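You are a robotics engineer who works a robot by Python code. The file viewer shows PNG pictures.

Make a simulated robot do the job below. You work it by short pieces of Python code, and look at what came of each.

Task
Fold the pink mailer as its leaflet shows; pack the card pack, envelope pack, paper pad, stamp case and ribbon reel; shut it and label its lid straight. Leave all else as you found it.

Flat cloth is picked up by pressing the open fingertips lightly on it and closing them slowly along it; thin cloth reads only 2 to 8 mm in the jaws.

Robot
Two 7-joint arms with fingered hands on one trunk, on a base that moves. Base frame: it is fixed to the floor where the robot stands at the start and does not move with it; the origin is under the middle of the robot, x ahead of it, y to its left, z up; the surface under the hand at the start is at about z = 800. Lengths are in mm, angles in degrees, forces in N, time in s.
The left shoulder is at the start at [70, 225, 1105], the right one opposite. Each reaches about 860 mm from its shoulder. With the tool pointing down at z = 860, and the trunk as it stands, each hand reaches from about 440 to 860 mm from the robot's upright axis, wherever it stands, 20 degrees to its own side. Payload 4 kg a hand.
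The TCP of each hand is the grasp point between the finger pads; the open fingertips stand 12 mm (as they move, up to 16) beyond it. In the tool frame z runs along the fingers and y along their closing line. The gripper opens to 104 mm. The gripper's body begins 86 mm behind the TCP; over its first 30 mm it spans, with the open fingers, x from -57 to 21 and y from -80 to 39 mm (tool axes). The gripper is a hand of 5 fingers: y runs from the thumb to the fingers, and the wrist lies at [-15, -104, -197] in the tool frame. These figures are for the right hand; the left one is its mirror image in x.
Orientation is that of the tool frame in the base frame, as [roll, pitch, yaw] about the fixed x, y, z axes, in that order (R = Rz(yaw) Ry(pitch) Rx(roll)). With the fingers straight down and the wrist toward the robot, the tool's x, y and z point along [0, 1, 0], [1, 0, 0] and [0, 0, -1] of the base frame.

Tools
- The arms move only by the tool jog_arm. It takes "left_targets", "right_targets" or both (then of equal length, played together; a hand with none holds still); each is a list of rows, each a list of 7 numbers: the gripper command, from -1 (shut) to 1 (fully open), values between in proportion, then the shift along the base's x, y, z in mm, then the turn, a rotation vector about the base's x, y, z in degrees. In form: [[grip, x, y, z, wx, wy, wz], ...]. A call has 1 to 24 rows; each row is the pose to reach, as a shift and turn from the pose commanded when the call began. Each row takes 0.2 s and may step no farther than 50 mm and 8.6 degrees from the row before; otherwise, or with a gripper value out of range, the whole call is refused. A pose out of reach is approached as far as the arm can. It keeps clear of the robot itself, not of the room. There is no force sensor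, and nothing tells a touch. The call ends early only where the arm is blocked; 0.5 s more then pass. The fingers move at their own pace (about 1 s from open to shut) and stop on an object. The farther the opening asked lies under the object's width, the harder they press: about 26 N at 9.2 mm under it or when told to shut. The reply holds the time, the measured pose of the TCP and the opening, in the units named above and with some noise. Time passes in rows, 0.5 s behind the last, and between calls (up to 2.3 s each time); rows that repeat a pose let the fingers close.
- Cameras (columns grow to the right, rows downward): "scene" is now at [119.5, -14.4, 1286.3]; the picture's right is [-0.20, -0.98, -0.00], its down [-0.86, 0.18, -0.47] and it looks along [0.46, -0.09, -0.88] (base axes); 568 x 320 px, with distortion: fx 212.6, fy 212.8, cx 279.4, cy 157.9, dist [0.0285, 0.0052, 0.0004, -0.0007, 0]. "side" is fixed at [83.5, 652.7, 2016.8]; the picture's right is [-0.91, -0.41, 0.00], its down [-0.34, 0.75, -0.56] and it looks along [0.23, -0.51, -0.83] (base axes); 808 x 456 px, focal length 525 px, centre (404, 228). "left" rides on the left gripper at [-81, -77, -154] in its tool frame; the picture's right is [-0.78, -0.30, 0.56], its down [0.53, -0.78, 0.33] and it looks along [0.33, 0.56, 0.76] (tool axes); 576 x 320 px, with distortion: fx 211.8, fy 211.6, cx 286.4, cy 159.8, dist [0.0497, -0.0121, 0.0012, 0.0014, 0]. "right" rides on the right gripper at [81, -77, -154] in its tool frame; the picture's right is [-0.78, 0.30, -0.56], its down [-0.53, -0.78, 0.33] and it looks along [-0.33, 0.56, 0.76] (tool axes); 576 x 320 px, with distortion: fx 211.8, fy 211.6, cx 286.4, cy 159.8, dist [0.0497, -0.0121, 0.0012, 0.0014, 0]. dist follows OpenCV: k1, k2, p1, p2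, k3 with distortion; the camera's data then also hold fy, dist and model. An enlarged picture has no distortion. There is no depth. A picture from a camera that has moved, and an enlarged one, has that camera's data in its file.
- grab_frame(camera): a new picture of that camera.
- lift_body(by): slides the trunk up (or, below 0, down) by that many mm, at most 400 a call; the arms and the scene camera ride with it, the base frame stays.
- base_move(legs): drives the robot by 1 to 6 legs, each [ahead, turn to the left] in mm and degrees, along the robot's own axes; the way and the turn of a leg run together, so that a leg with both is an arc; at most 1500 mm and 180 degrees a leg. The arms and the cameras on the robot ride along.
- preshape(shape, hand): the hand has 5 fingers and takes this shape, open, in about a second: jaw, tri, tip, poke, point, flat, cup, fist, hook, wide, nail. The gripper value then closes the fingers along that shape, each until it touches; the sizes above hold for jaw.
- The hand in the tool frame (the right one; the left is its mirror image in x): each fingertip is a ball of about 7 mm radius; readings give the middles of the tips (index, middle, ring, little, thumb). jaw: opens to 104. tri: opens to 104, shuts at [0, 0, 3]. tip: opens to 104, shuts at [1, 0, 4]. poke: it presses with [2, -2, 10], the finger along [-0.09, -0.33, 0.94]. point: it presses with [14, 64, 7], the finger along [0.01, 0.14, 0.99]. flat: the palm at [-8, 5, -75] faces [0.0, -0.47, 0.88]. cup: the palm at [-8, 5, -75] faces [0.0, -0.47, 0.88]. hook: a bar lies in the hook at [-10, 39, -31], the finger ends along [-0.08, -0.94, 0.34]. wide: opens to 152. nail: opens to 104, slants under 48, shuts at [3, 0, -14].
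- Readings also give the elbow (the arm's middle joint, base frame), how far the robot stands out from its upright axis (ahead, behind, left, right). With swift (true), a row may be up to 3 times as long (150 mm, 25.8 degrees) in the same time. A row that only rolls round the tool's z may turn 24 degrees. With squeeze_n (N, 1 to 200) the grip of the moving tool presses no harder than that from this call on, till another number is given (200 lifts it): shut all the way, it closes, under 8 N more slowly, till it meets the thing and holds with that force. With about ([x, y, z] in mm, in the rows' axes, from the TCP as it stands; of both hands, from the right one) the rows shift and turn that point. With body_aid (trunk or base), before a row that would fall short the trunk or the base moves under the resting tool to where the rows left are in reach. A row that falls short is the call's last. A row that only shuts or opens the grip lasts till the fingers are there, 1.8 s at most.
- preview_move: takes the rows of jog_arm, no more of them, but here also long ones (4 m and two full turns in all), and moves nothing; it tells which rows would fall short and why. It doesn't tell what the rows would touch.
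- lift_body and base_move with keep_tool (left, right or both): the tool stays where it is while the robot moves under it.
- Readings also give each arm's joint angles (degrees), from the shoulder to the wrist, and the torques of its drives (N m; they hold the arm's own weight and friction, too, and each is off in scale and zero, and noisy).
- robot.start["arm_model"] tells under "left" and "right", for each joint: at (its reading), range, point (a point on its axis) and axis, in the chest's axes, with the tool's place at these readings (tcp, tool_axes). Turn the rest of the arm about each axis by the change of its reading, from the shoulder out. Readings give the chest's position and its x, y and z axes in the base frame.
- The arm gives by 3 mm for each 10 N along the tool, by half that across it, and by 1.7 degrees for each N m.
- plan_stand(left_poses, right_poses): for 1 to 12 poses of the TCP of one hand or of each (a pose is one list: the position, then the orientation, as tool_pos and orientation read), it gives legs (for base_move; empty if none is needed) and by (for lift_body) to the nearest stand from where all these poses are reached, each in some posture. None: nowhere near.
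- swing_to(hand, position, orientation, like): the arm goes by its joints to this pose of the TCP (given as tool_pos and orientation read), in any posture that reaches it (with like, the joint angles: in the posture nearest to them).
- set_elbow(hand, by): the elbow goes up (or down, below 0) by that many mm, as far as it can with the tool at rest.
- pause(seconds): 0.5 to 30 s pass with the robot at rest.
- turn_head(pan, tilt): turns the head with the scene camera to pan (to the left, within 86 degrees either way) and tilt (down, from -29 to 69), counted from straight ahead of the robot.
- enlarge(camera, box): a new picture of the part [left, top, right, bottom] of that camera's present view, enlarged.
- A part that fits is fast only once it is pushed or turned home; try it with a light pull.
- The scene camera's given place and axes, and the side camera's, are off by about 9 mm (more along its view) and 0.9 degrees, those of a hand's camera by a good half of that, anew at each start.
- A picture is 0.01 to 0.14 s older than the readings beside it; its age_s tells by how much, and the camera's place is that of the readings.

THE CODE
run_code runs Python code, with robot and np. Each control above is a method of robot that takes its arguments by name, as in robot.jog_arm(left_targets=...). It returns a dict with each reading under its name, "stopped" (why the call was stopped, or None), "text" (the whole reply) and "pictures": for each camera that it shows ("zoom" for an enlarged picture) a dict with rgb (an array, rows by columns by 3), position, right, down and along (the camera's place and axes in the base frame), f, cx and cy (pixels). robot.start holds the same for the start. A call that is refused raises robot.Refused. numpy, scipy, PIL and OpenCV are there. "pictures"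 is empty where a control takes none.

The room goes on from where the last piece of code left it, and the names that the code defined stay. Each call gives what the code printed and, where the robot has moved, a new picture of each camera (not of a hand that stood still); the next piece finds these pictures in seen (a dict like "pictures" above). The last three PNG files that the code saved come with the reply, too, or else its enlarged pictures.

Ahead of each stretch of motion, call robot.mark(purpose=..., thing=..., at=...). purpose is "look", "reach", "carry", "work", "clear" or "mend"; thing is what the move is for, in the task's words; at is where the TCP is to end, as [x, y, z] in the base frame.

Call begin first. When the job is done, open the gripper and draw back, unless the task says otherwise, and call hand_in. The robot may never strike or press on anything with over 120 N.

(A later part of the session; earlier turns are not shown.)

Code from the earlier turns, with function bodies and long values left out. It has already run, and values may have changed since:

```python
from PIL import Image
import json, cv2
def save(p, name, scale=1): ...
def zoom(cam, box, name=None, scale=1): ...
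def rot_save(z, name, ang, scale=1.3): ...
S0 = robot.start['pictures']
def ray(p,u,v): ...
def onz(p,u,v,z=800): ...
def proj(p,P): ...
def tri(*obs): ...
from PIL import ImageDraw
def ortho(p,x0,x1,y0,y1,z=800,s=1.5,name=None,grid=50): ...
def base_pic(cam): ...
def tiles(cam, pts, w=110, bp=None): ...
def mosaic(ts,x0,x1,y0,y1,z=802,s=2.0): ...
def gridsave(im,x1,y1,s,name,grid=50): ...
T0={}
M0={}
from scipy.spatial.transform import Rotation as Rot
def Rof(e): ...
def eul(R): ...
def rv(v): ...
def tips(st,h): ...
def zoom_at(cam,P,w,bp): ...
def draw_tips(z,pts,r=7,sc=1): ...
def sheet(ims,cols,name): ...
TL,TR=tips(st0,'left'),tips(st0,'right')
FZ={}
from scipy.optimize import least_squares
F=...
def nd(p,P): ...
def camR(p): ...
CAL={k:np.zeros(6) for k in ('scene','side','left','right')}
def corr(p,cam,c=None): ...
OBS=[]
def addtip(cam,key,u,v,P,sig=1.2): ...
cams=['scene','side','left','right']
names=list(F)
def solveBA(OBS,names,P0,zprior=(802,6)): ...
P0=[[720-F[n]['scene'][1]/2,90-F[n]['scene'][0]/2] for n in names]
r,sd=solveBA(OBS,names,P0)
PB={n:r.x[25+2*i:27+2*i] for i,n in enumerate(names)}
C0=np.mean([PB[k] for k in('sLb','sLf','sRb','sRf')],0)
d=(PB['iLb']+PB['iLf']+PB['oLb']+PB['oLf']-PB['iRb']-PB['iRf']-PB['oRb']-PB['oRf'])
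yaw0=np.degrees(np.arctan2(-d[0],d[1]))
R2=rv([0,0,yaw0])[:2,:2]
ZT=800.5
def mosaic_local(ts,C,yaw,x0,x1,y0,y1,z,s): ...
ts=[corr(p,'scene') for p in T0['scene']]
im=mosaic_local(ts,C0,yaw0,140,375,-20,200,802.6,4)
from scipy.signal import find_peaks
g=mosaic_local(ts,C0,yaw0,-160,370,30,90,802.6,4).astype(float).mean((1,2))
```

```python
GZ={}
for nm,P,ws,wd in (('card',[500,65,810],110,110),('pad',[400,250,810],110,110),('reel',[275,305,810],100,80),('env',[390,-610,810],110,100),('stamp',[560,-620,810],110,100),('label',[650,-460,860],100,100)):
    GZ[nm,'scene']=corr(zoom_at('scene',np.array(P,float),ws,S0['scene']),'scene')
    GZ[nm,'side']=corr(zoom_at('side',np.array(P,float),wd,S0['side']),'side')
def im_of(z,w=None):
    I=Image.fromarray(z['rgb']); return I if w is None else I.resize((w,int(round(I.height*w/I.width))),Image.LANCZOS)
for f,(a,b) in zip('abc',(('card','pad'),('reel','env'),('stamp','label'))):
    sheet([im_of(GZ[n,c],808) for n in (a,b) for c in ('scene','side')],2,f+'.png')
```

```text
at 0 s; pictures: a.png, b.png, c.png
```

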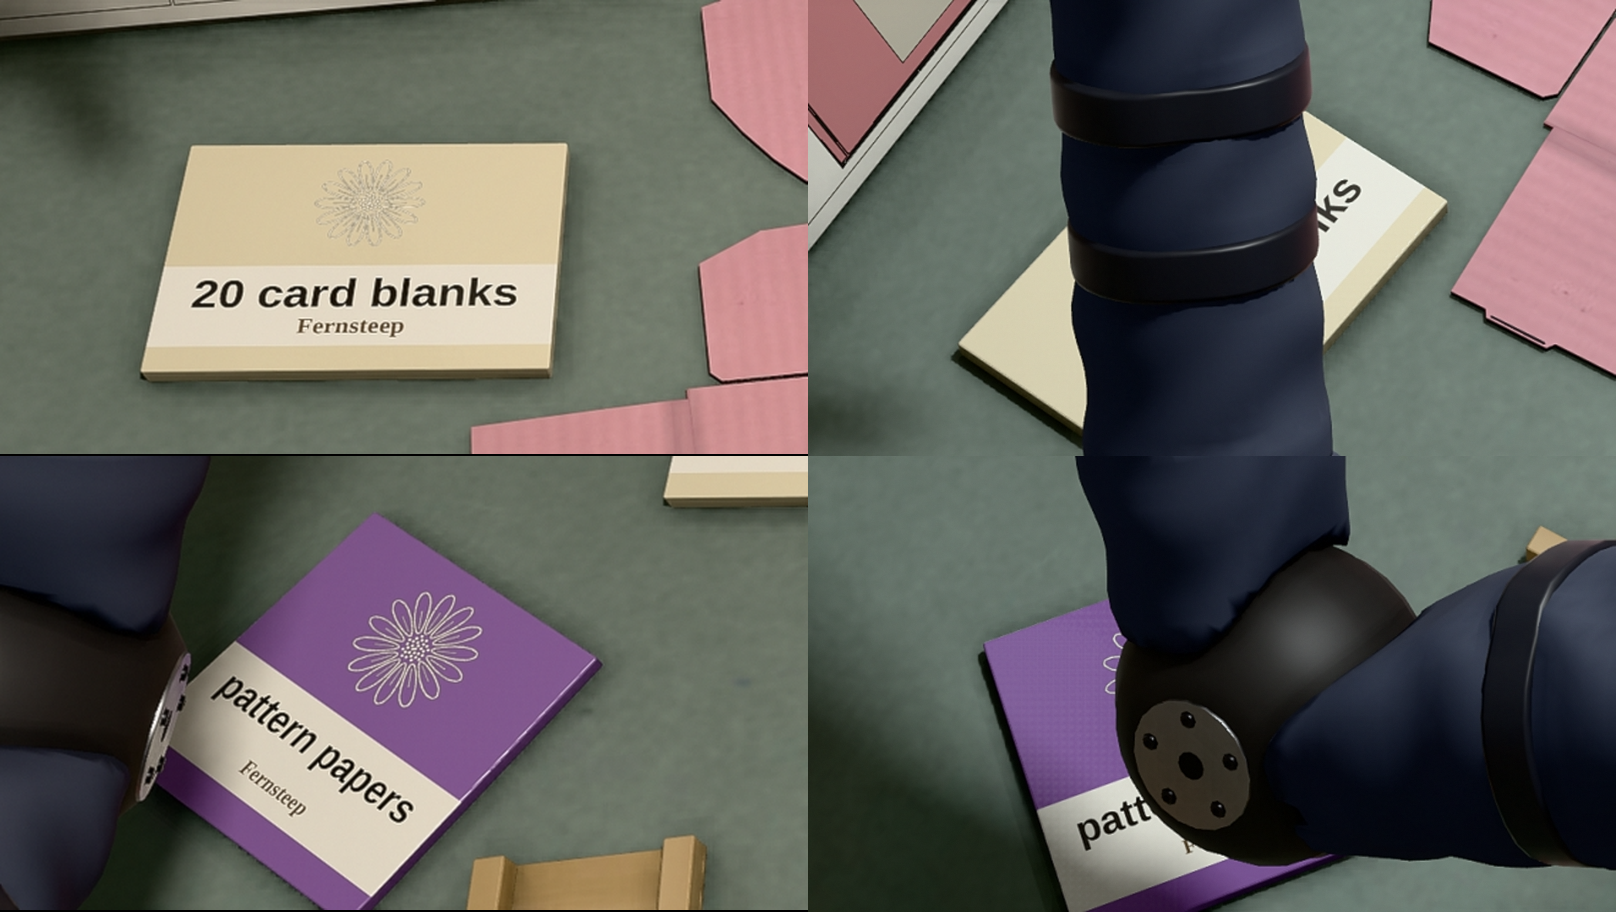

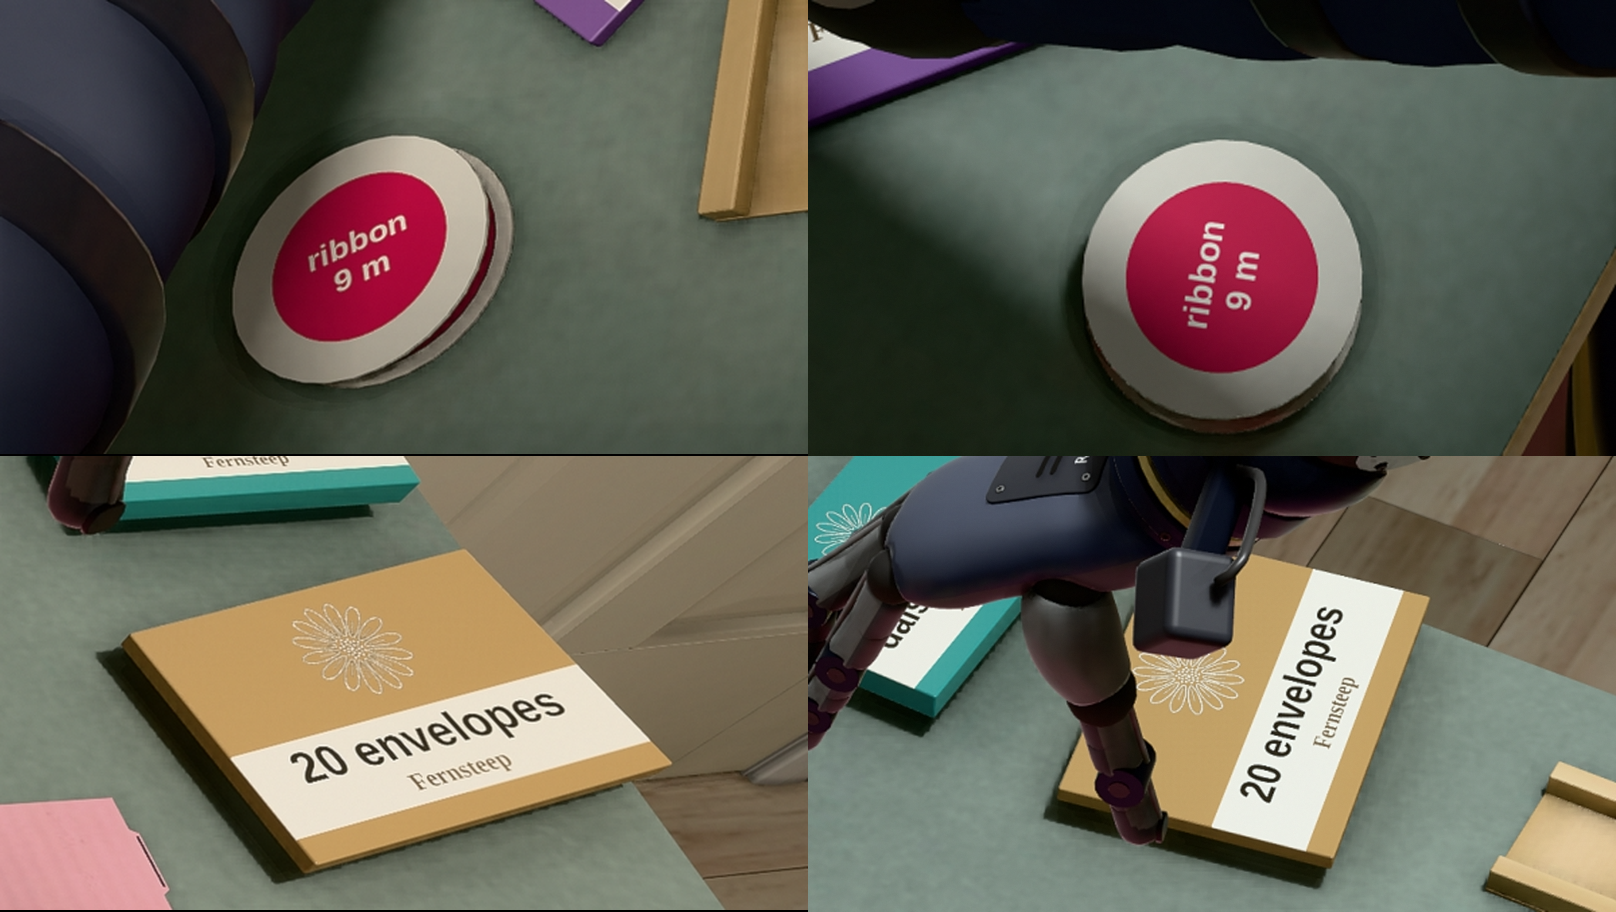

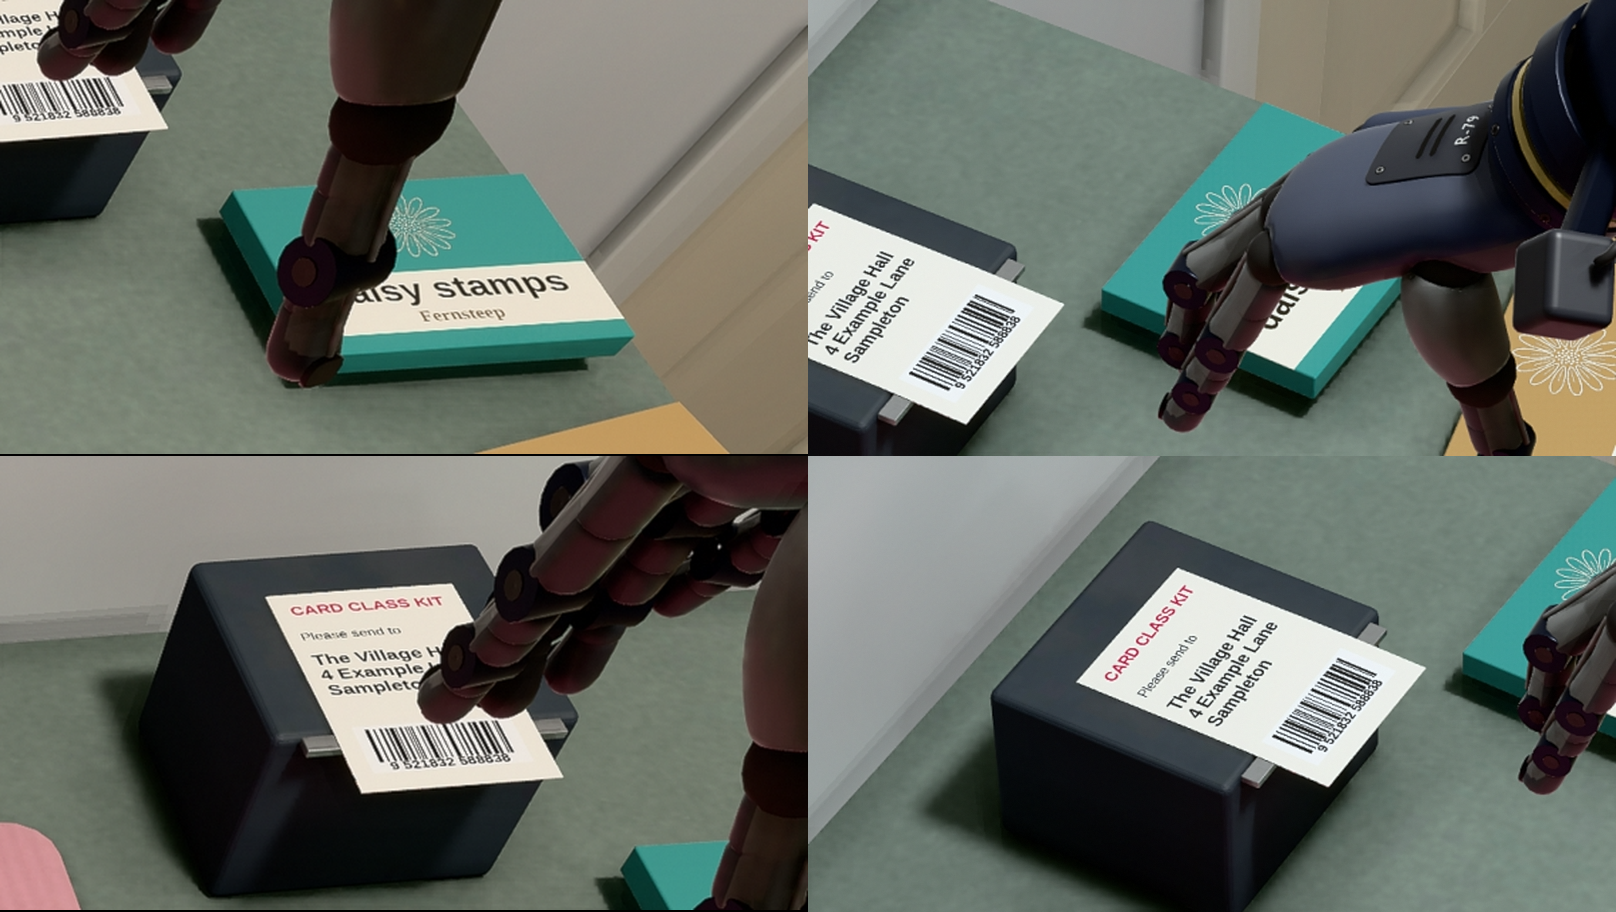

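```python
def px(z,u,v,w=808):
    sc=w/z['rgb'].shape[1]; return (z,(u+.5)/sc-.5,(v+.5)/sc-.5)
def T2(n,a,b):
    X,e=tri(px(GZ[n,'scene'],a[0],a[1]%456),px(GZ[n,'side'],b[0]-808,b[1]%456)); print(n,X,np.round(e,1)); return X
def on(n,cam,pts,z):
    P=np.array([onz(*px(GZ[n,cam],u%808,v%456),z) for u,v in pts]); print(n,P[:,:2].tolist().__repr__()[:0],np.round(P[:,:2],1).tolist(),'sides',np.linalg.norm(P-np.roll(P,-1,0),axis=1),'c',P.mean(0)); return P
a=T2('card',(191,145),(958,344)); b=T2('card',(550,369),(1447,200))
CARD=on('card','scene',[(191,145),(567,143),(550,369),(141,372)],(a[2]+b[2])/2)
a=T2('pad',(376,512),(984,643))
PAD=on('pad','scene',[(376,512),(596,656),(356,912)],a[2])
a=T2('reel',(360,256),(1222,277))
REEL=on('reel','side',[(1083,280),(1222,140),(1362,280),(1222,420)],a[2])
a=T2('env',(131,634),(1058,789)); b=T2('env',(315,865),(1332,856)); c=T2('env',(672,763),(1430,597))
ENV=on('env','scene',[(131,634),(465,549),(672,763),(315,865)],np.mean([a[2],b[2],c[2]]))
a=T2('stamp',(232,191),(1101,290)); b=T2('stamp',(524,174),(1264,103))
STAMP=on('stamp','scene',[(232,191),(524,174),(634,335)],(a[2]+b[2])/2)
LAB=np.array([T2('label',(266,596),(1077,683)),T2('label',(453,584),(1178,568)),T2('label',(563,777),(1426,667)),T2('label',(359,794),(1329,787))]); print(np.linalg.norm(LAB-np.roll(LAB,-1,0),axis=1))
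T2('label',(305,746),(1243,778)); T2('label',(566,727),(1386,630)); T2('label',(193,566),(993,695)); T2('label',(476,546),(1148,521));
```

```text
card [568.19 133.71 806.82] [0.3 0.3]
card [435.23   7.34 806.2 ] [0.2 0.2]
card  [[568.8, 133.7], [539.1, -13.2], [434.8, 7.4], [464.4, 154.4]] sides [149.9  106.32 149.89 106.4 ] c [501.79  70.57 806.51]
pad [481.51 258.06 804.08] [0.2 0.2]
pad  [[481.7, 258.0], [405.2, 179.0], [508.5, 267.1]] sides [110.   135.8   28.33] c [465.13 234.72 804.08]
reel [272.56 307.42 812.07] [0.1 0.1]
reel  [[301.0, 321.3], [286.1, 278.5], [243.0, 294.8], [258.6, 336.8]] sides [45.29 46.09 44.77 45.23] c [272.2  307.83 812.07]
env [ 430.15 -535.14  817.38] [0.5 0.5]
env [ 320.02 -547.36  814.31] [0.2 0.2]
env [ 330.3 -698.1  820.4] [0.2 0.2]
env  [[430.3, -535.8], [442.8, -693.9], [331.6, -702.6], [318.7, -543.7]] sides [158.58 111.58 159.44 111.83] c [ 380.86 -619.02  817.36]
stamp [ 590.81 -568.87  822.9 ] [0.3 0.3]
stamp [ 574.01 -702.71  823.21] [0.5 0.5]
stamp  [[590.8, -569.1], [574.3, -703.7], [476.0, -690.9]] sides [135.58  99.09 167.36] c [ 547.01 -654.55  823.06]
label [ 698.61 -436.55  876.12] [0.4 0.4]
label [ 692.   -513.37  875.4 ] [0.3 0.3]
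label [ 578.39 -502.11  874.96] [0.1 0.1]
label [ 584.99 -425.09  875.12] [0.4 0.4]
[ 77.11 114.17  77.3  114.2 ]
label [ 619.76 -421.33  869.72] [0. 0.]
label [ 600.08 -512.41  878.03] [0.4 0.4]
label [ 726.75 -418.77  873.5 ] [0.1 0.1]
label [ 716.82 -536.68  872.73] [0.5 0.5]
at 0 s; pictures: none, as the robot has not moved
```

```python
AM={h:{k:np.array(v,float) for k,v in robot.start['arm_model'][h].items()} for h in ('left','right')}
def rotm(a,t):
    a=a/np.linalg.norm(a); K=np.array([[0,-a[2],a[1]],[a[2],0,-a[0]],[-a[1],a[0],0]]); return np.eye(3)+np.sin(t)*K+(1-np.cos(t))*K@K
def fk(h,q,full=False):
    m=AM[h]; R=np.eye(3); t=np.zeros(3); pts=[]; ax=[]
    for i in range(7):
        pts.append(R@m['point'][i]+t); ax.append(R@m['axis'][i])
        Ri=rotm(m['axis'][i],np.radians(q[i]-m['at'][i])); t=t+R@(m['point'][i]-Ri@m['point'][i]); R=R@Ri
    P=R@m['tcp']+t; Rt=R@m['tool_axes'].T
    return (P,Rt,np.array(pts),np.array(ax)) if full else (P,Rt)
def ik(h,P,R,q0,iters=60,wnull=0.15):
    m=AM[h]; lo,hi=m['range'][:,0]+2,m['range'][:,1]-2; q=np.clip(np.array(q0,float),lo,hi); mid=(lo+hi)/2; half=(hi-lo)/2
    for it in range(iters):
        p,Rt,pts,ax=fk(h,q,True); e=np.r_[(P-p)/200,Rot.from_matrix(R@Rt.T).as_rotvec()]
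        J=np.vstack([np.cross(ax,p-pts).T/200,ax.T])
        g=-((q-mid)/half)**5*wnull*(it<iters-10)
        free=np.ones(7,bool)
        for k in range(3):
            Jf=J*free; Ji=Jf.T@np.linalg.inv(Jf@Jf.T+1e-4*np.eye(6))
            dq=Ji@e+(np.eye(7)-Ji@Jf)@(g*free); n=np.abs(dq).max()
            if n>0.3: dq*=0.3/n
            qn=q+np.degrees(dq); bad=((qn<lo)|(qn>hi))&free
            if not bad.any(): break
            free&=~bad
        q=np.clip(qn,lo,hi)
    p,Rt=fk(h,q); err=np.linalg.norm(P-p)+3*np.degrees(np.linalg.norm(Rot.from_matrix(R@Rt.T).as_rotvec()))
    return q,err,float(np.min(np.minimum(q-m['range'][:,0],m['range'][:,1]-q)))
R0=np.array([[0,1,0],[1,0,0],[0,0,-1.]]).T
def ori(psi=0,pitch=0,roll=0):
    # psi: yaw of finger side about up; pitch>0: tool z tips toward the finger side (wrist sinks); roll about the closing line
    return rv([0,0,psi])@rv([0,-pitch,0])@rv([roll,0,0])@R0
print(ori(0,30)[:,2], ori(90,0)[:,1])
seeds=[[30,40,0,100,0,-40,0],[17,90,-9,120,90,-45,47],[56,12,-33,106,22,-100,39],[20,60,-30,110,60,-30,20],[0,40,20,110,60,10,0]]
def best(h,P,R):
    out=[ik(h,np.array(P,float),R,s) for s in seeds]; ok=[o for o in out if o[1]<2]
    return max(ok,key=lambda o:o[2]) if ok else min(out,key=lambda o:o[1])
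for H in (1105,1200):
  for D in (420,500,570):
    s=''
    for (X,Y,z,psi,pit) in [(-150,-50,0,0,0),(-150,-50,10,0,45),(-60,-50,70,0,-30),(0,-270,0,90,0),(0,-270,0,90,40),(0,-100,50,90,-20),(0,-60,30,90,0),(110,-185,0,90,0),(360,-50,0,0,0),(100,-60,60,135,0),(-100,-130,40,45,0),(0,-60,10,0,0)]:
        q,e,m=best('right',[D+X,Y,800+z-H],ori(psi,pit)); s+=('%5d'%m if e<2 else '   --')
    print(H,D,s)
```

```text
[ 0.5   0.   -0.87] [0. 1. 0.]
1105 420    --    8   20   36   31   29   29   40   17   28   --   13
1105 500     4   10   30   37   34   35   44   44   --   17    7   24
1105 570    15   14   29   33   24   33   45   17   --   --   21   30
1200 420     7   25   23   44   38   33   35   54   --   32    2   22
1200 500    15   26   31   42   30   39   49   49   --   14   15   30
1200 570    24   30   30   45   --   38   50   --   --   --   28   37
at 0 s; pictures: none, as the robot has not moved
```

```python
def run_legs(legs,x=0,y=0,th=0):
    for L,a in legs:
        t0,t1=np.radians(th),np.radians(th+a)
        if abs(a)<1e-6: x+=L*np.cos(t0); y+=L*np.sin(t0)
        else: R=L/(t1-t0); x+=R*(np.sin(t1)-np.sin(t0)); y+=-R*(np.cos(t1)-np.cos(t0))
        th+=a
    return np.array([x,y,th])
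goal=np.r_[C0-480*np.array([np.cos(np.radians(yaw0)),np.sin(np.radians(yaw0))]),yaw0]
mk=lambda p:[[-60,p[0]],[p[1],0],[-30,yaw0-p[0]]]
s=least_squares(lambda p:(run_legs(mk(p))-goal)[:2],[60,-150]); legs=[[float(round(a,1)),float(round(b,1))] for a,b in mk(s.x)]; print(goal,legs)
robot.mark(purpose='reach',thing='pink mailer',at=[420,-140,1056])
r=robot.lift_body(by=85)
r=robot.base_move(legs=legs); print(r['stopped'])
ST=robot.turn_head(pan=0,tilt=57); print(ST['text'])
```

```text
[-152.42 -180.18   -5.33] [[-60.0, 60.6], [-158.6, 0.0], [-30.0, -65.9]]
None
time_s: 9.8
left_tool_pos: [421.0, -151.0, 1056.8]
left_orientation: [-179.9, 0.0, 84.0]
left_finger_gap: 103.5
left_shape: jaw
left_fingertips: [[-6.4, 57.9, 3.1], [11.1, 59.1, 4.1], [28.0, 60.3, -0.3], [42.9, 57.3, -18.0], [0.1, -59.3, 2.6]]
left_joint angles: [56.8, 11.6, -32.8, 106.0, 22.3, -115.5, 38.8]
left_joint torques: [15.96, -1.34, 3.8, 2.15, -0.49, 0.7, 0.1]
left_elbow: [223.1, 62.2, 1021.5]
right_tool_pos: [209.6, -556.7, 1102.3]
right_orientation: [-180.0, 0.1, 83.8]
right_finger_gap: 103.6
right_shape: jaw
right_fingertips: [[5.7, 58.1, 3.0], [-11.4, 59.3, 4.3], [-27.9, 59.6, -0.3], [-42.4, 57.1, -18.9], [-0.2, -59.1, 1.8]]
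right_joint angles: [17.0, 124.5, -8.5, 134.8, 94.7, -45.9, 46.6]
right_joint torques: [4.73, 8.55, 5.24, -3.52, -0.31, 0.54, 0.0]
right_elbow: [-170.1, -681.7, 1368.9]
trunk travel left (down, up): [-682.0, 258.0]
robot x, y, heading: [-156.4, -181.3, -6.2]
stands out: [645.0, 270.0, 349.0, 580.0]
chest position: [-154.5, -180.2, 1187.5]
chest axes: [[0.9942, -0.1072, -0.0001], [0.1072, 0.9942, 0.0001], [0.0001, -0.0001, 1.0]]
head pan, tilt: [-0.1, 57.0]
at 10 s; pictures: scene, right, left, side
```

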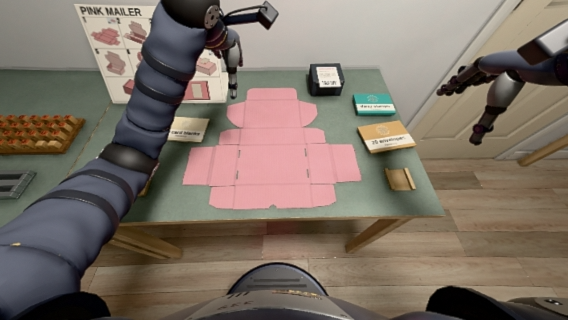

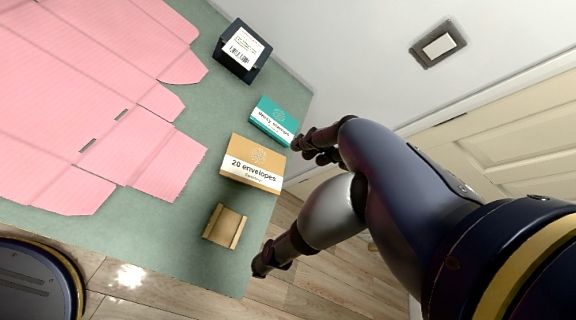

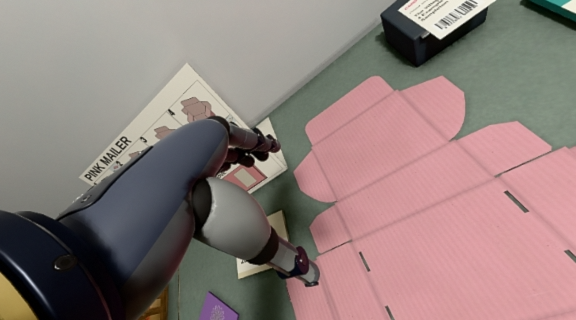

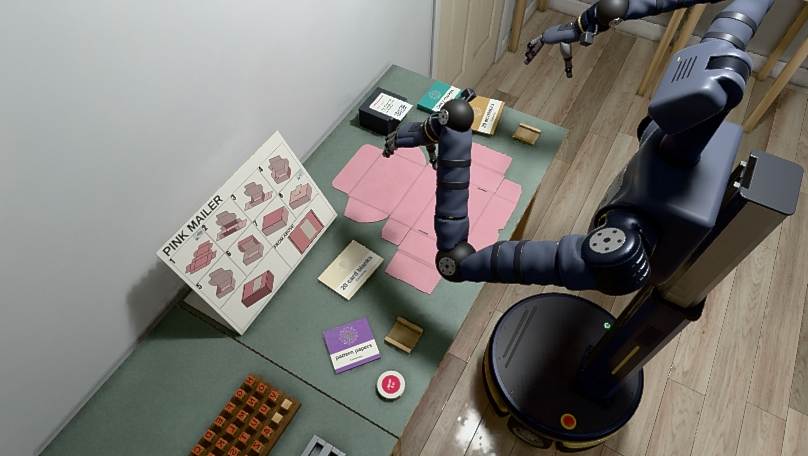

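```python
BOX=dict(x=C0[0],y=C0[1],yaw=yaw0,z=802.6)
ANG=dict(F=0,B=0,FL=0,FR=0,BL=0,BR=0,L=0,R=0,L1=0,L2=0,R1=0,R2=0,lid=0,DL=0,DR=0,T=0)
def Tm(R=np.eye(3),t=(0,0,0)):
    T=np.eye(4); T[:3,:3]=R; T[:3,3]=t; return T
def hinge(p,a,ang):
    R=rotm(np.array(a,float),np.radians(ang)); p=np.array(p,float); return Tm(R,p-R@p)
def boxT(B=None):
    B=B or BOX; return Tm(rv([0,0,B['yaw']])@rv([B.get('rx',0),B.get('ry',0),0]),[B['x'],B['y'],B['z']])
def frames(A=None,B=None):
    A=A or ANG; T={'base':boxT(B)}; hz=-1
    T['F']=T['base']@hinge([-74.3,0,hz],[0,1,0],A['F']); T['B']=T['base']@hinge([74.3,0,hz],[0,-1,0],A['B'])
    T['lid']=T['B']@hinge([149,0,hz],[0,-1,0],A['lid']); T['T']=T['lid']@hinge([293.7,0,hz],[0,-1,0],A['T'])
    for s,n in ((1,'L'),(-1,'R')):
        T['F'+n]=T['F']@hinge([0,113*s,hz],[s,0,0],A['F'+n]); T['B'+n]=T['B']@hinge([0,113*s,hz],[s,0,0],A['B'+n])
        T['D'+n]=T['lid']@hinge([0,105*s,hz],[s,0,0],A['D'+n])
        T[n]=T['base']@hinge([0,116.2*s,hz],[s,0,0],A[n]); T[n+'1']=T[n]@hinge([0,191.5*s,hz],[s,0,0],A[n+'1']); T[n+'2']=T[n+'1']@hinge([0,198.5*s,hz],[s,0,0],A[n+'2'])
    return T
POLY={'base':[(-74.3,116.2),(74.3,116.2),(74.3,-116.2),(-74.3,-116.2)],
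'F':[(-74.3,113),(-149,113.3),(-149,11),(-143,9),(-138.5,0),(-143,-9),(-149,-11),(-149,-113.3),(-74.3,-113)],
'B':[(74.3,113),(149,113.3),(149,-113.3),(74.3,-113)],'lid':[(149,105),(293.9,105),(293.9,-105),(149,-105)],
'T':[(293.7,100),(340,100),(350,98),(357,93),(361,86),(363,78),(363,-78),(361,-86),(357,-93),(350,-98),(340,-100),(293.7,-100)]}
for s,n in ((1,'L'),(-1,'R')):
    ear=[(77,113),(77,179),(81,182.8),(131.2,182.8),(144,158.2),(147,113)]
    POLY['B'+n]=[(x,y*s) for x,y in ear]; POLY['F'+n]=[(-x,y*s) for x,y in ear]
    POLY['D'+n]=[(x,y*s) for x,y in [(152,105),(154.5,117),(159,127),(168,138),(180,149),(194,159.5),(213.2,170.8),(264.2,170.8),(287.5,105)]]
    POLY[n]=[(x,y*s) for x,y in [(-75.4,116.2),(-75.4,191.7),(75.4,191.7),(75.4,116.2)]]
    POLY[n+'1']=[(x,y*s) for x,y in [(-71.5,191.5),(-71.3,198.5),(71.3,198.5),(71.5,191.5)]]
    POLY[n+'2']=[(x,y*s) for x,y in [(-71.3,198.5),(-68.3,271.2),(-54,271.2),(-52,274.2),(-26,274.2),(-24.5,271.2),(24.5,271.2),(26,274.2),(52,274.2),(54,271.2),(68.3,271.2),(71.3,198.5)]]
def pw(panel,x,y,z=0,A=None,B=None,T=None):
    T=T or frames(A,B); return (T[panel]@np.array([x,y,z,1.]))[:3]
def W(X,Y,h,B=None):  # box axes, h above the table
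    B=B or BOX; return rv([0,0,B['yaw']])@np.array([X,Y,0.])+np.array([B['x'],B['y'],ZT+h])
def Loc(P,B=None):
    B=B or BOX; return (np.asarray(P,float)-np.array([B['x'],B['y'],ZT]))@rv([0,0,B['yaw']])
def overlay(z,w=None,A=None,B=None,st=None,col=(0,255,0),model=True):
    I=im_of(z,w); sc=I.width/z['rgb'].shape[1]; D=ImageDraw.Draw(I); T=frames(A,B)
    def line(P,c):
        if (((P-z['position'])@z['along'])<20).any(): return
        uv=(proj(z,P)+.5)*sc-.5; D.line([tuple(a) for a in uv],fill=c)
    if model:
        for k,pl in POLY.items():
            P=np.array([pw(k,x,y,T=T) for x,y in pl+pl[:1]]); line(P,col)
        for sx in(1,-1):
            for sy in(1,-1): line(np.array([pw('base',x*sx,y*sy,T=T) for x,y in [(24,107.5),(54.5,107.5),(54.5,112),(24,112),(24,107.5)]]),col)
    if st is not None:
        for h in('left','right'):
            for P in tips(st,h):
                dd=(P-z['position'])@z['along']
                if dd>20:
                    u,v=(proj(z,P)+.5)*sc; rr=7*z['f']*sc/dd; D.ellipse([u-rr,v-rr,u+rr,v+rr],outline=(0,200,255))
    return I
def look(cam,P=None,mm=400):
    bp=corr(base_pic(cam),cam); P=W(0,0,30) if P is None else np.array(P,float)
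    d=(P-bp['position'])@bp['along']; w=min(mm*bp['f']/max(d,30),bp['rgb'].shape[1]-2)
    return corr(zoom_at(cam,P,w,bp),cam)
overlay(look('scene',W(50,0,0),800),1400).save('a.png')
overlay(look('left',W(100,0,0),600),1400).save('b.png')
overlay(look('right',W(0,-150,0),600),1400).save('c.png')
```

```text
at 10 s; pictures: a.png, b.png, c.png
```

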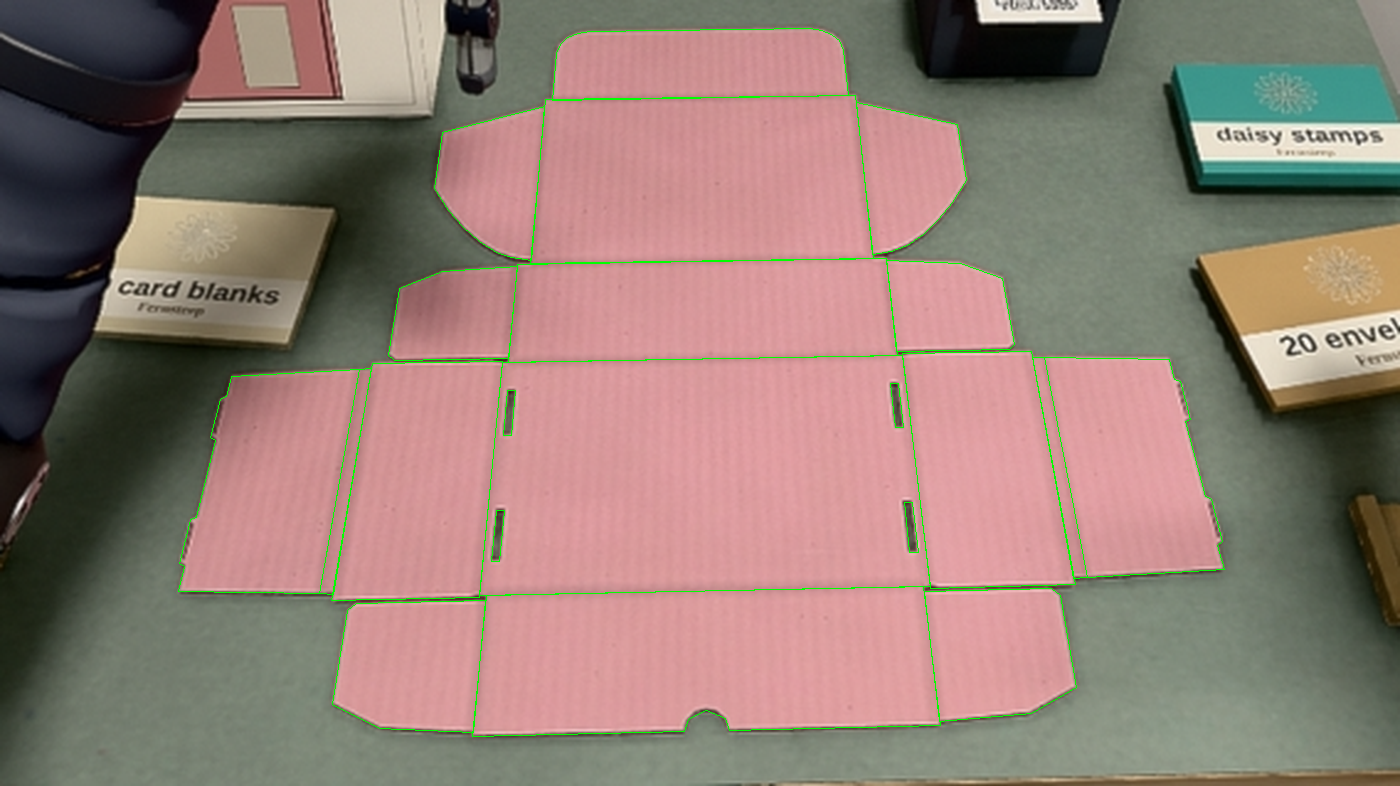

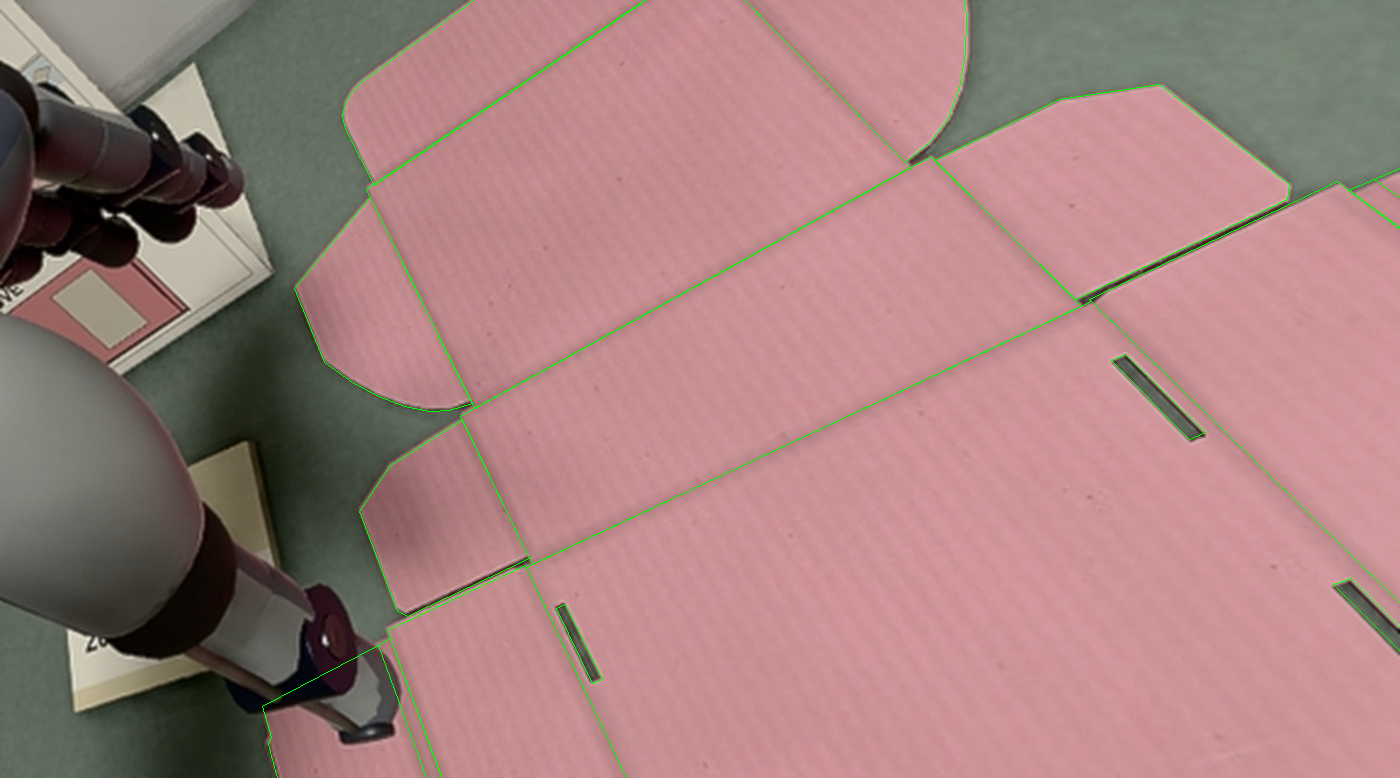

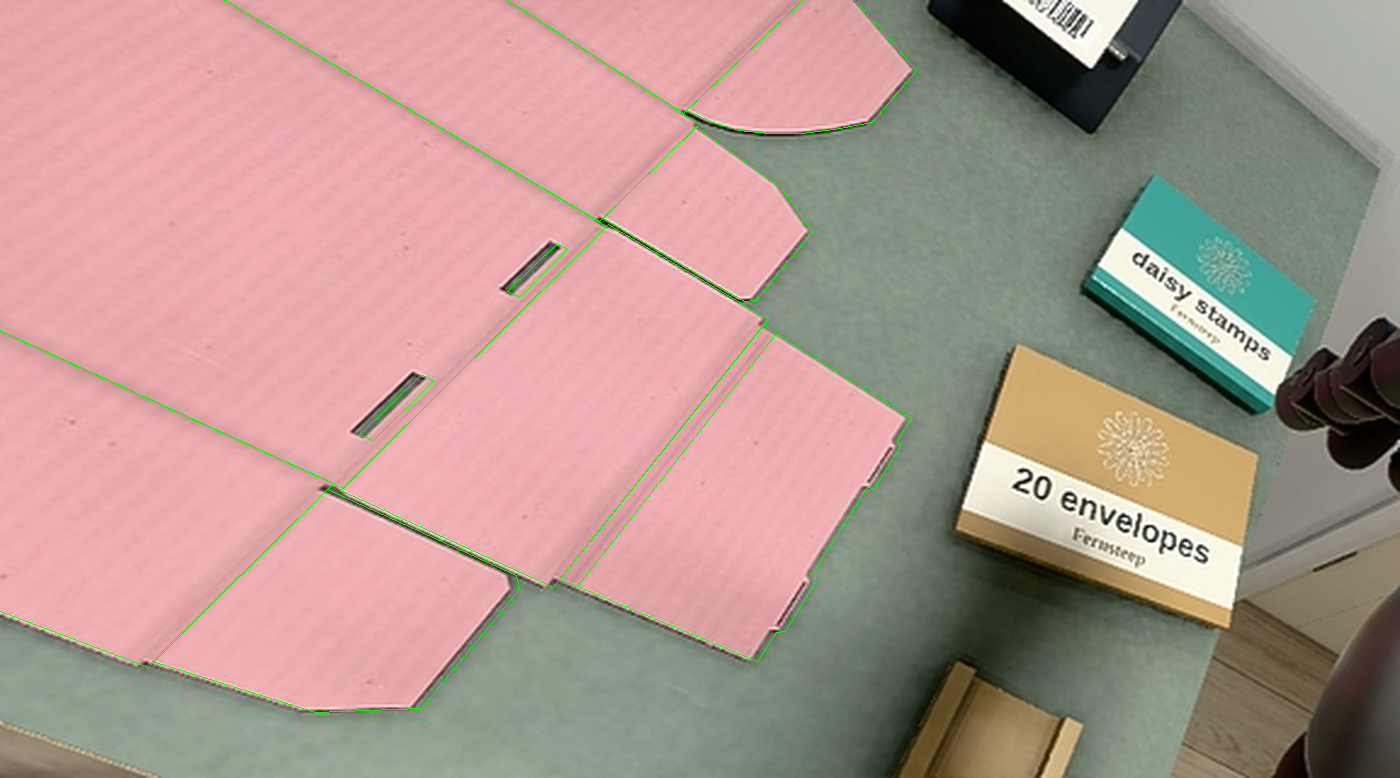

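```python
from scipy.spatial.transform import Slerp
CMD={h:[np.array(ST[h+'_tool_pos'],float),Rof(ST[h+'_orientation']),1.0] for h in('left','right')}
def O(psi=0,pitch=0,roll=0,B=None): return rv([0,0,(B or BOX)['yaw']])@ori(psi,pitch,roll)
def angle(Ra,Rb): return np.degrees(np.linalg.norm(Rot.from_matrix(Rb@Ra.T).as_rotvec()))
def dense(h,wps,v=45,w=8.0,start=None):
    # wps: (P,R,g[,n]); None keeps the last value
    P,R,g=start or CMD[h]; out=[]
    for wp in wps:
        P2=P if wp[0] is None else np.array(wp[0],float); R2=R if wp[1] is None else wp[1]; g2=g if wp[2] is None else wp[2]
        n=max(1,int(np.ceil(np.linalg.norm(P2-P)/v)),int(np.ceil(angle(R,R2)/w)))
        if len(wp)>3: n=max(n,wp[3])
        d=Rot.from_matrix(R2@R.T).as_rotvec()
        for i in range(1,n+1): out.append((P+(P2-P)*i/n,Rot.from_rotvec(d*i/n).as_matrix()@R,g+(g2-g)*i/n))
        P,R,g=P2,R2,g2
    return out
def smooth(h,wps,v=42,w=7.5,start=None,n=None):
    # one flowing path through the waypoints, corners rounded, even pace
    from scipy.interpolate import PchipInterpolator
    P,R,g=start or CMD[h]; Ps=[P]; Rs=[R]; gs=[g]
    for wp in wps:
        Ps.append(Ps[-1] if wp[0] is None else np.array(wp[0],float)); Rs.append(Rs[-1] if wp[1] is None else wp[1]); gs.append(gs[-1] if wp[2] is None else wp[2])
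    t=np.r_[0,np.cumsum([max(np.linalg.norm(Ps[i+1]-Ps[i])/v,angle(Rs[i],Rs[i+1])/w,0.3) for i in range(len(wps))])]
    fP=PchipInterpolator(t,np.array(Ps)); fR=Slerp(t,Rot.from_matrix(np.array(Rs))); N=max(int(np.ceil(t[-1])),n or 0)
    while True:
        tt=np.linspace(0,t[-1],N+1); PP=fP(tt)
        if np.linalg.norm(np.diff(PP,axis=0),axis=1).max()<48.5: break
        N+=1
    return [(PP[i],fR(min(tt[i],t[-1])).as_matrix(),float(np.interp(tt[i],t,gs))) for i in range(1,N+1)]
def rows_of(h,path,start=None):
    P0,R0_,_=start or CMD[h]
    return [[float(np.clip(g,-1,1))]+[float(a) for a in (P-P0)]+[float(a) for a in np.degrees(Rot.from_matrix(R@R0_.T).as_rotvec())] for P,R,g in path]
def pad(L,R):
    n=max(len(L or []),len(R or []))
    return [None if not p else p+[p[-1]]*(n-len(p)) for p in (L,R)]
def status(r):
    for h in('left','right'):
        P=np.array(r[h+'_tool_pos']); R=Rof(r[h+'_orientation'])
        print(h,'loc',Loc(P).round(1),'err',(Loc(P)-Loc(CMD[h][0])).round(1),'dang %.1f'%angle(R,CMD[h][1]),'gap',r[h+'_finger_gap'],r[h+'_shape'],'q',np.round(r[h+'_joint angles']).astype(int).tolist(),'elb',Loc(r[h+'_elbow']).round(0))
        t=tips(r,h); print('   index',Loc(t[0]).round(1),'middle',Loc(t[1]).round(1),'thumb',Loc(t[4]).round(1))
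    print('t',r['time_s'],'chest',r['chest position'],'stopped',r['stopped'])
def go(L=None,R=None,quiet=False,**kw):
    global ST
    L,R=pad(L,R); n=len(L or R); k=int(np.ceil(n/24)); step=int(np.ceil(n/k))
    for i in range(0,n,step):
        a={}
        if L: a['left_targets']=rows_of('left',L[i:i+step])
        if R: a['right_targets']=rows_of('right',R[i:i+step])
        r=robot.jog_arm(**a,**kw); ST=r
        if L: CMD['left']=list(L[min(i+step,n)-1])
        if R: CMD['right']=list(R[min(i+step,n)-1])
        if r['stopped']:
            print('STOPPED',r['stopped']); print(r['text']); break
    if not quiet or ST['stopped']: status(ST)
    return ST['stopped'] is None
def prev(L=None,R=None):
    L,R=pad(L,R); n=len(L or R); idx=sorted(set(np.linspace(0,n-1,min(n,24)).round().astype(int))); a={}
    if L: a['left_targets']=rows_of('left',[L[i] for i in idx])
    if R: a['right_targets']=rows_of('right',[R[i] for i in idx])
    r=robot.preview_move(**a); print(r['text']); return r
def sync(h,g=None): CMD[h]=[np.array(ST[h+'_tool_pos'],float),Rof(ST[h+'_orientation']),CMD[h][2] if g is None else g]
def gap2g(w,full=104): return 2*w/full-1
pL=smooth('left',[(W(0,60,60),O(-70),-1)]); pR=smooth('right',[(W(-140,-70,60),O(0),gap2g(40))])
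print(len(pL),len(pR)); r=prev(pL,pR); print(r.keys())
```

```text
10 9
right hand would fall short: row 2, 3, 4, 5, 6, 7, 8, 9, 10 (row 2: joint 4 at its end (1 is at the shoulder); short by 6.0 mm and 0.0 degrees; another posture of the arm reaches the last pose; with body_aid the robot looks for a place from which the rows are in reach)
left fingertips at the last pose, as now bent (base frame): [[340.0, -223.0, 858.0], [357.0, -219.0, 857.0], [373.0, -216.0, 861.0], [387.0, -209.0, 880.0], [316.0, -108.0, 859.0]]
right fingertips at the last pose, as now bent (base frame): [[238.0, -281.0, 857.0], [238.0, -298.0, 856.0], [236.0, -315.0, 860.0], [233.0, -330.0, 879.0], [121.0, -276.0, 858.0]]
dict_keys(['stopped', 'text', 'right hand would fall short', 'left fingertips at the last pose, as now bent (base frame)', 'right fingertips at the last pose, as now bent (base frame)', 'pictures'])
at 10 s; pictures: scene, side
```

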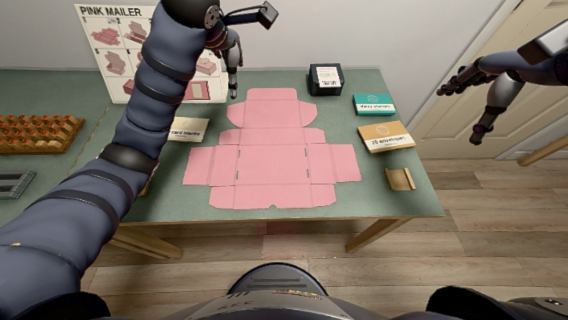

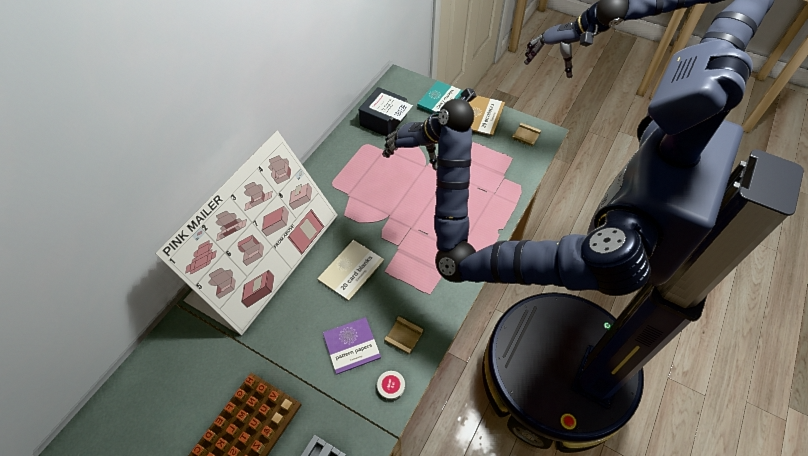

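```python
pL=smooth('left',[(W(10,70,60),O(-70),gap2g(20))]); pR=smooth('right',[(W(-70,-200,150),O(5),0.3),(W(-135,-70,45),O(10),gap2g(44))])
r=prev(pL,pR)
if not any('short' in k for k in r):
    robot.mark(purpose='reach',thing='pink mailer front wall',at=W(-135,-70,45).tolist())
    r=robot.preshape(shape='nail',hand='right'); print(r['right_fingertips'],r['right_finger_gap'])
    r=robot.preshape(shape='nail',hand='left')
    go(pL,pR); print(ST['right_fingertips'],ST['left_fingertips'])
    overlay(look('right',ST['right_tool_pos'],130),1200,st=ST).save('a.png')
    overlay(look('scene',ST['right_tool_pos'],300),1200,st=ST).save('b.png')
    overlay(look('left',ST['right_tool_pos'],200),1200,st=ST).save('c.png')
```

```text
right hand would fall short: row 8, 9, 10 (row 8: joint 1, 2 at its end (1 is at the shoulder); short by 8.0 mm and 0.0 degrees; another posture of the arm reaches the last pose; with body_aid the robot looks for a place from which the rows are in reach)
left fingertips at the last pose, as now bent (base frame): [[351.0, -214.0, 858.0], [368.0, -210.0, 857.0], [384.0, -207.0, 861.0], [398.0, -200.0, 880.0], [327.0, -99.0, 859.0]]
right fingertips at the last pose, as now bent (base frame): [[242.0, -271.0, 842.0], [245.0, -288.0, 841.0], [246.0, -305.0, 845.0], [245.0, -320.0, 864.0], [126.0, -287.0, 843.0]]
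at 10 s; pictures: scene, side
```

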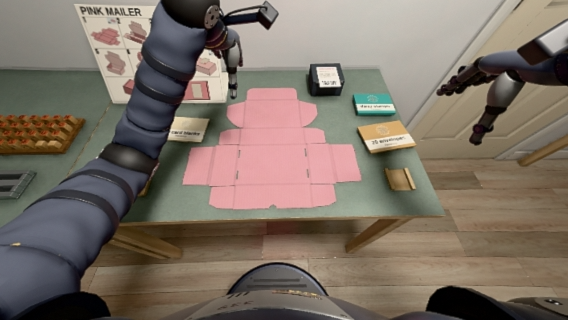

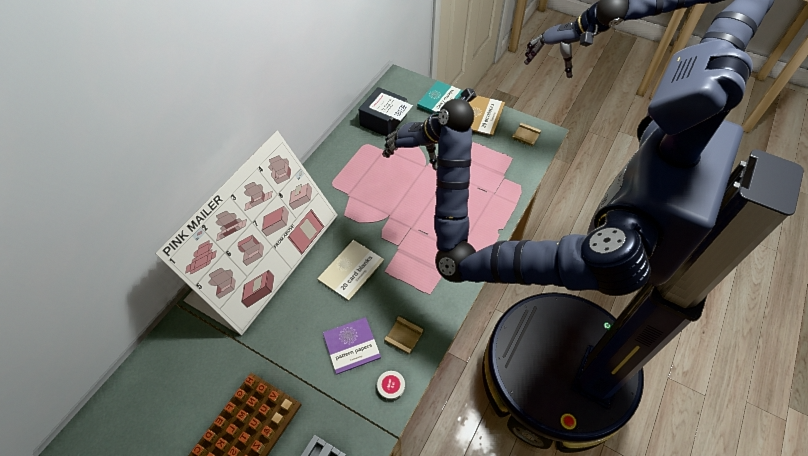

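```python
def to_chest(P,R,st=None):
    st=st or ST; A=np.array(st['chest axes']).T; return A.T@(np.array(P)-np.array(st['chest position'])),A.T@R
def family(h,P,R,n=40,show=True):
    Pc,Rc=to_chest(P,R); rng=np.random.default_rng(0); m=AM[h]; sol=[]
    for i in range(n):
        q0=m['range'][:,0]+(m['range'][:,1]-m['range'][:,0])*rng.uniform(.2,.8,7); q,e,mg=ik(h,Pc,Rc,q0,iters=45,wnull=0.0)
        if e<1.5:
            el=fk(h,q,True)[2][3]
            if not any(np.abs(q-s[0]).max()<18 for s in sol): sol.append((q,mg,el))
    sol.sort(key=lambda s:s[2][2])
    if show:
        for q,mg,el in sol: print('  ',q.round(0),'m %.0f'%mg,'elb',el.round(0))
    return sol
for nm,P,R in (('front edge 0',W(-135,-70,0),O(0)),('front edge 35',W(-135,-70,0),O(35)),('front up',W(-50,-70,55),O(10)),('side',W(0,-255,0),O(90)),('hold',W(0,-60,0),O(70))):
    print(nm); family('right',P,R,25)
```

```text
front edge 0
   [ -16.    0.  -33.  133.  155.   85. -156.] m 9 elb [  -3. -216. -322.]
   [-22. -10. -28. 133. -29. -79.  12.] m 11 elb [ -34. -156. -306.]
   [  68.   28. -115.  133.   17.  -94.  114.] m 11 elb [ 345. -366. -117.]
   [  84.   19. -130.  133. -156.   87.  -50.] m 8 elb [ 383. -320.  -47.]
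front edge 35
   [ -9.  14. -28. 133.  10. -82.  -1.] m 11 elb [  39. -296. -321.]
   [-19. -15. -12. 133.   2. -85. -33.] m 8 elb [ -16. -136. -307.]
   [  69.   42. -113.  133.   14.  -63.   77.] m 11 elb [ 305. -434. -101.]
front up
   [ 10.   7. -32. 127.  -3. -97.  22.] m 17 elb [ 141. -255. -321.]
   [  0. -12. -20. 127. -15. -93.  -0.] m 11 elb [  90. -149. -321.]
   [  42.   34.  -68.  127. -161.   91. -116.] m 3 elb [ 266. -392. -207.]
   [  76.   36. -103.  127.   30.  -78.   91.] m 17 elb [ 339. -402.  -74.]
   [  95.   29. -124.  127. -147.   69.  -73.] m 17 elb [ 367. -369.   13.]
   [  98.   27. -127.  127.   33.  -67.  111.] m 17 elb [ 371. -359.   30.]
side
   [  22.   24.   -3.   88.   63. -104.  -77.] m 11 elb [ 203. -356. -273.]
   [  24.   34.  -16.   88. -105.   94.  107.] m 21 elb [ 201. -405. -244.]
   [ 26.  39. -23.  88.  80. -88. -72.] m 27 elb [ 203. -427. -226.]
   [ 36.  49. -43.  88. -87.  75. 109.] m 40 elb [ 214. -466. -174.]
   [ 39.  51. -48.  88.  96. -72. -71.] m 43 elb [ 217. -472. -162.]
   [ 100.   47. -142.   88.  -23.   38.   79.] m 5 elb [ 303. -458.   24.]
   [  97.  -14.  137.   88.  -88.  -80. -163.] m 9 elb [ 392. -156.   25.]
   [101. -10. 145.  88.  86.  74.  17.] m 2 elb [ 394. -182.   46.]
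hold
   [  15.  -18.    4.  100.   17. -102.  -66.] m 5 elb [ 173. -125. -298.]
   [ 26.  21. -35. 100.  52. -77. -32.] m 38 elb [ 221. -333. -273.]
   [  32.   27.  -45.  100. -122.   70.  154.] m 18 elb [ 239. -365. -247.]
   [  47.   36.  -66.  100. -113.   55.  162.] m 10 elb [ 277. -405. -184.]
   [  74.   38. -103.  100.   78.  -33.   -8.] m 44 elb [ 329. -414.  -79.]
   [ 100.   24. -141.  100.   94.   -5.   -1.] m 6 elb [ 374. -347.   39.]
at 10 s; pictures: none, as the robot has not moved
```

```python
robot.mark(purpose='reach',thing='pink mailer front wall',at=W(-135,-70,45).tolist())
r=robot.preshape(shape='nail',hand='right'); print(r['right_fingertips'],r['right_finger_gap'])
r=robot.preshape(shape='nail',hand='left')
Pt,Rt=W(-130,-85,110),O(20)
ST=robot.swing_to(hand='right',position=Pt.tolist(),orientation=eul(Rt).tolist(),like=[65,45,-100,135,25,-70,70]); CMD['right']=[Pt,Rt,1.0]; status(ST)
pL=smooth('left',[(W(10,70,60),O(-70),gap2g(20))]); pR=dense('right',[(W(-135,-70,40),O(10),gap2g(44),7)])
r=prev(pL,pR)
if not any('short' in k for k in r):
    go(pL,pR); print(ST['right_fingertips'],ST['left_fingertips'])
    overlay(look('right',ST['right_tool_pos'],130),1200,st=ST).save('a.png')
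    overlay(look('scene',ST['right_tool_pos'],300),1200,st=ST).save('b.png')
    overlay(look('left',ST['right_tool_pos'],200),1200,st=ST).save('c.png')
```

```text
[[-0.5, 57.9, 1.5], [-9.9, -2.6, -42.1], [-26.2, -8.4, -49.0], [-36.8, -9.8, -55.1], [-0.2, -59.1, 1.8]] 97.5
Traceback (most recent call last):
  File "code20", line 6, in <module>
    ST=robot.swing_to(hand='right',position=Pt.tolist(),orientation=eul(Rt).tolist(),like=[65,45,-100,135,25,-70,70]); CMD['right']=[Pt,Rt,1.0]; status(ST)
Refused: it found no way there; nothing moved
at 12 s; pictures: scene, right, side
```

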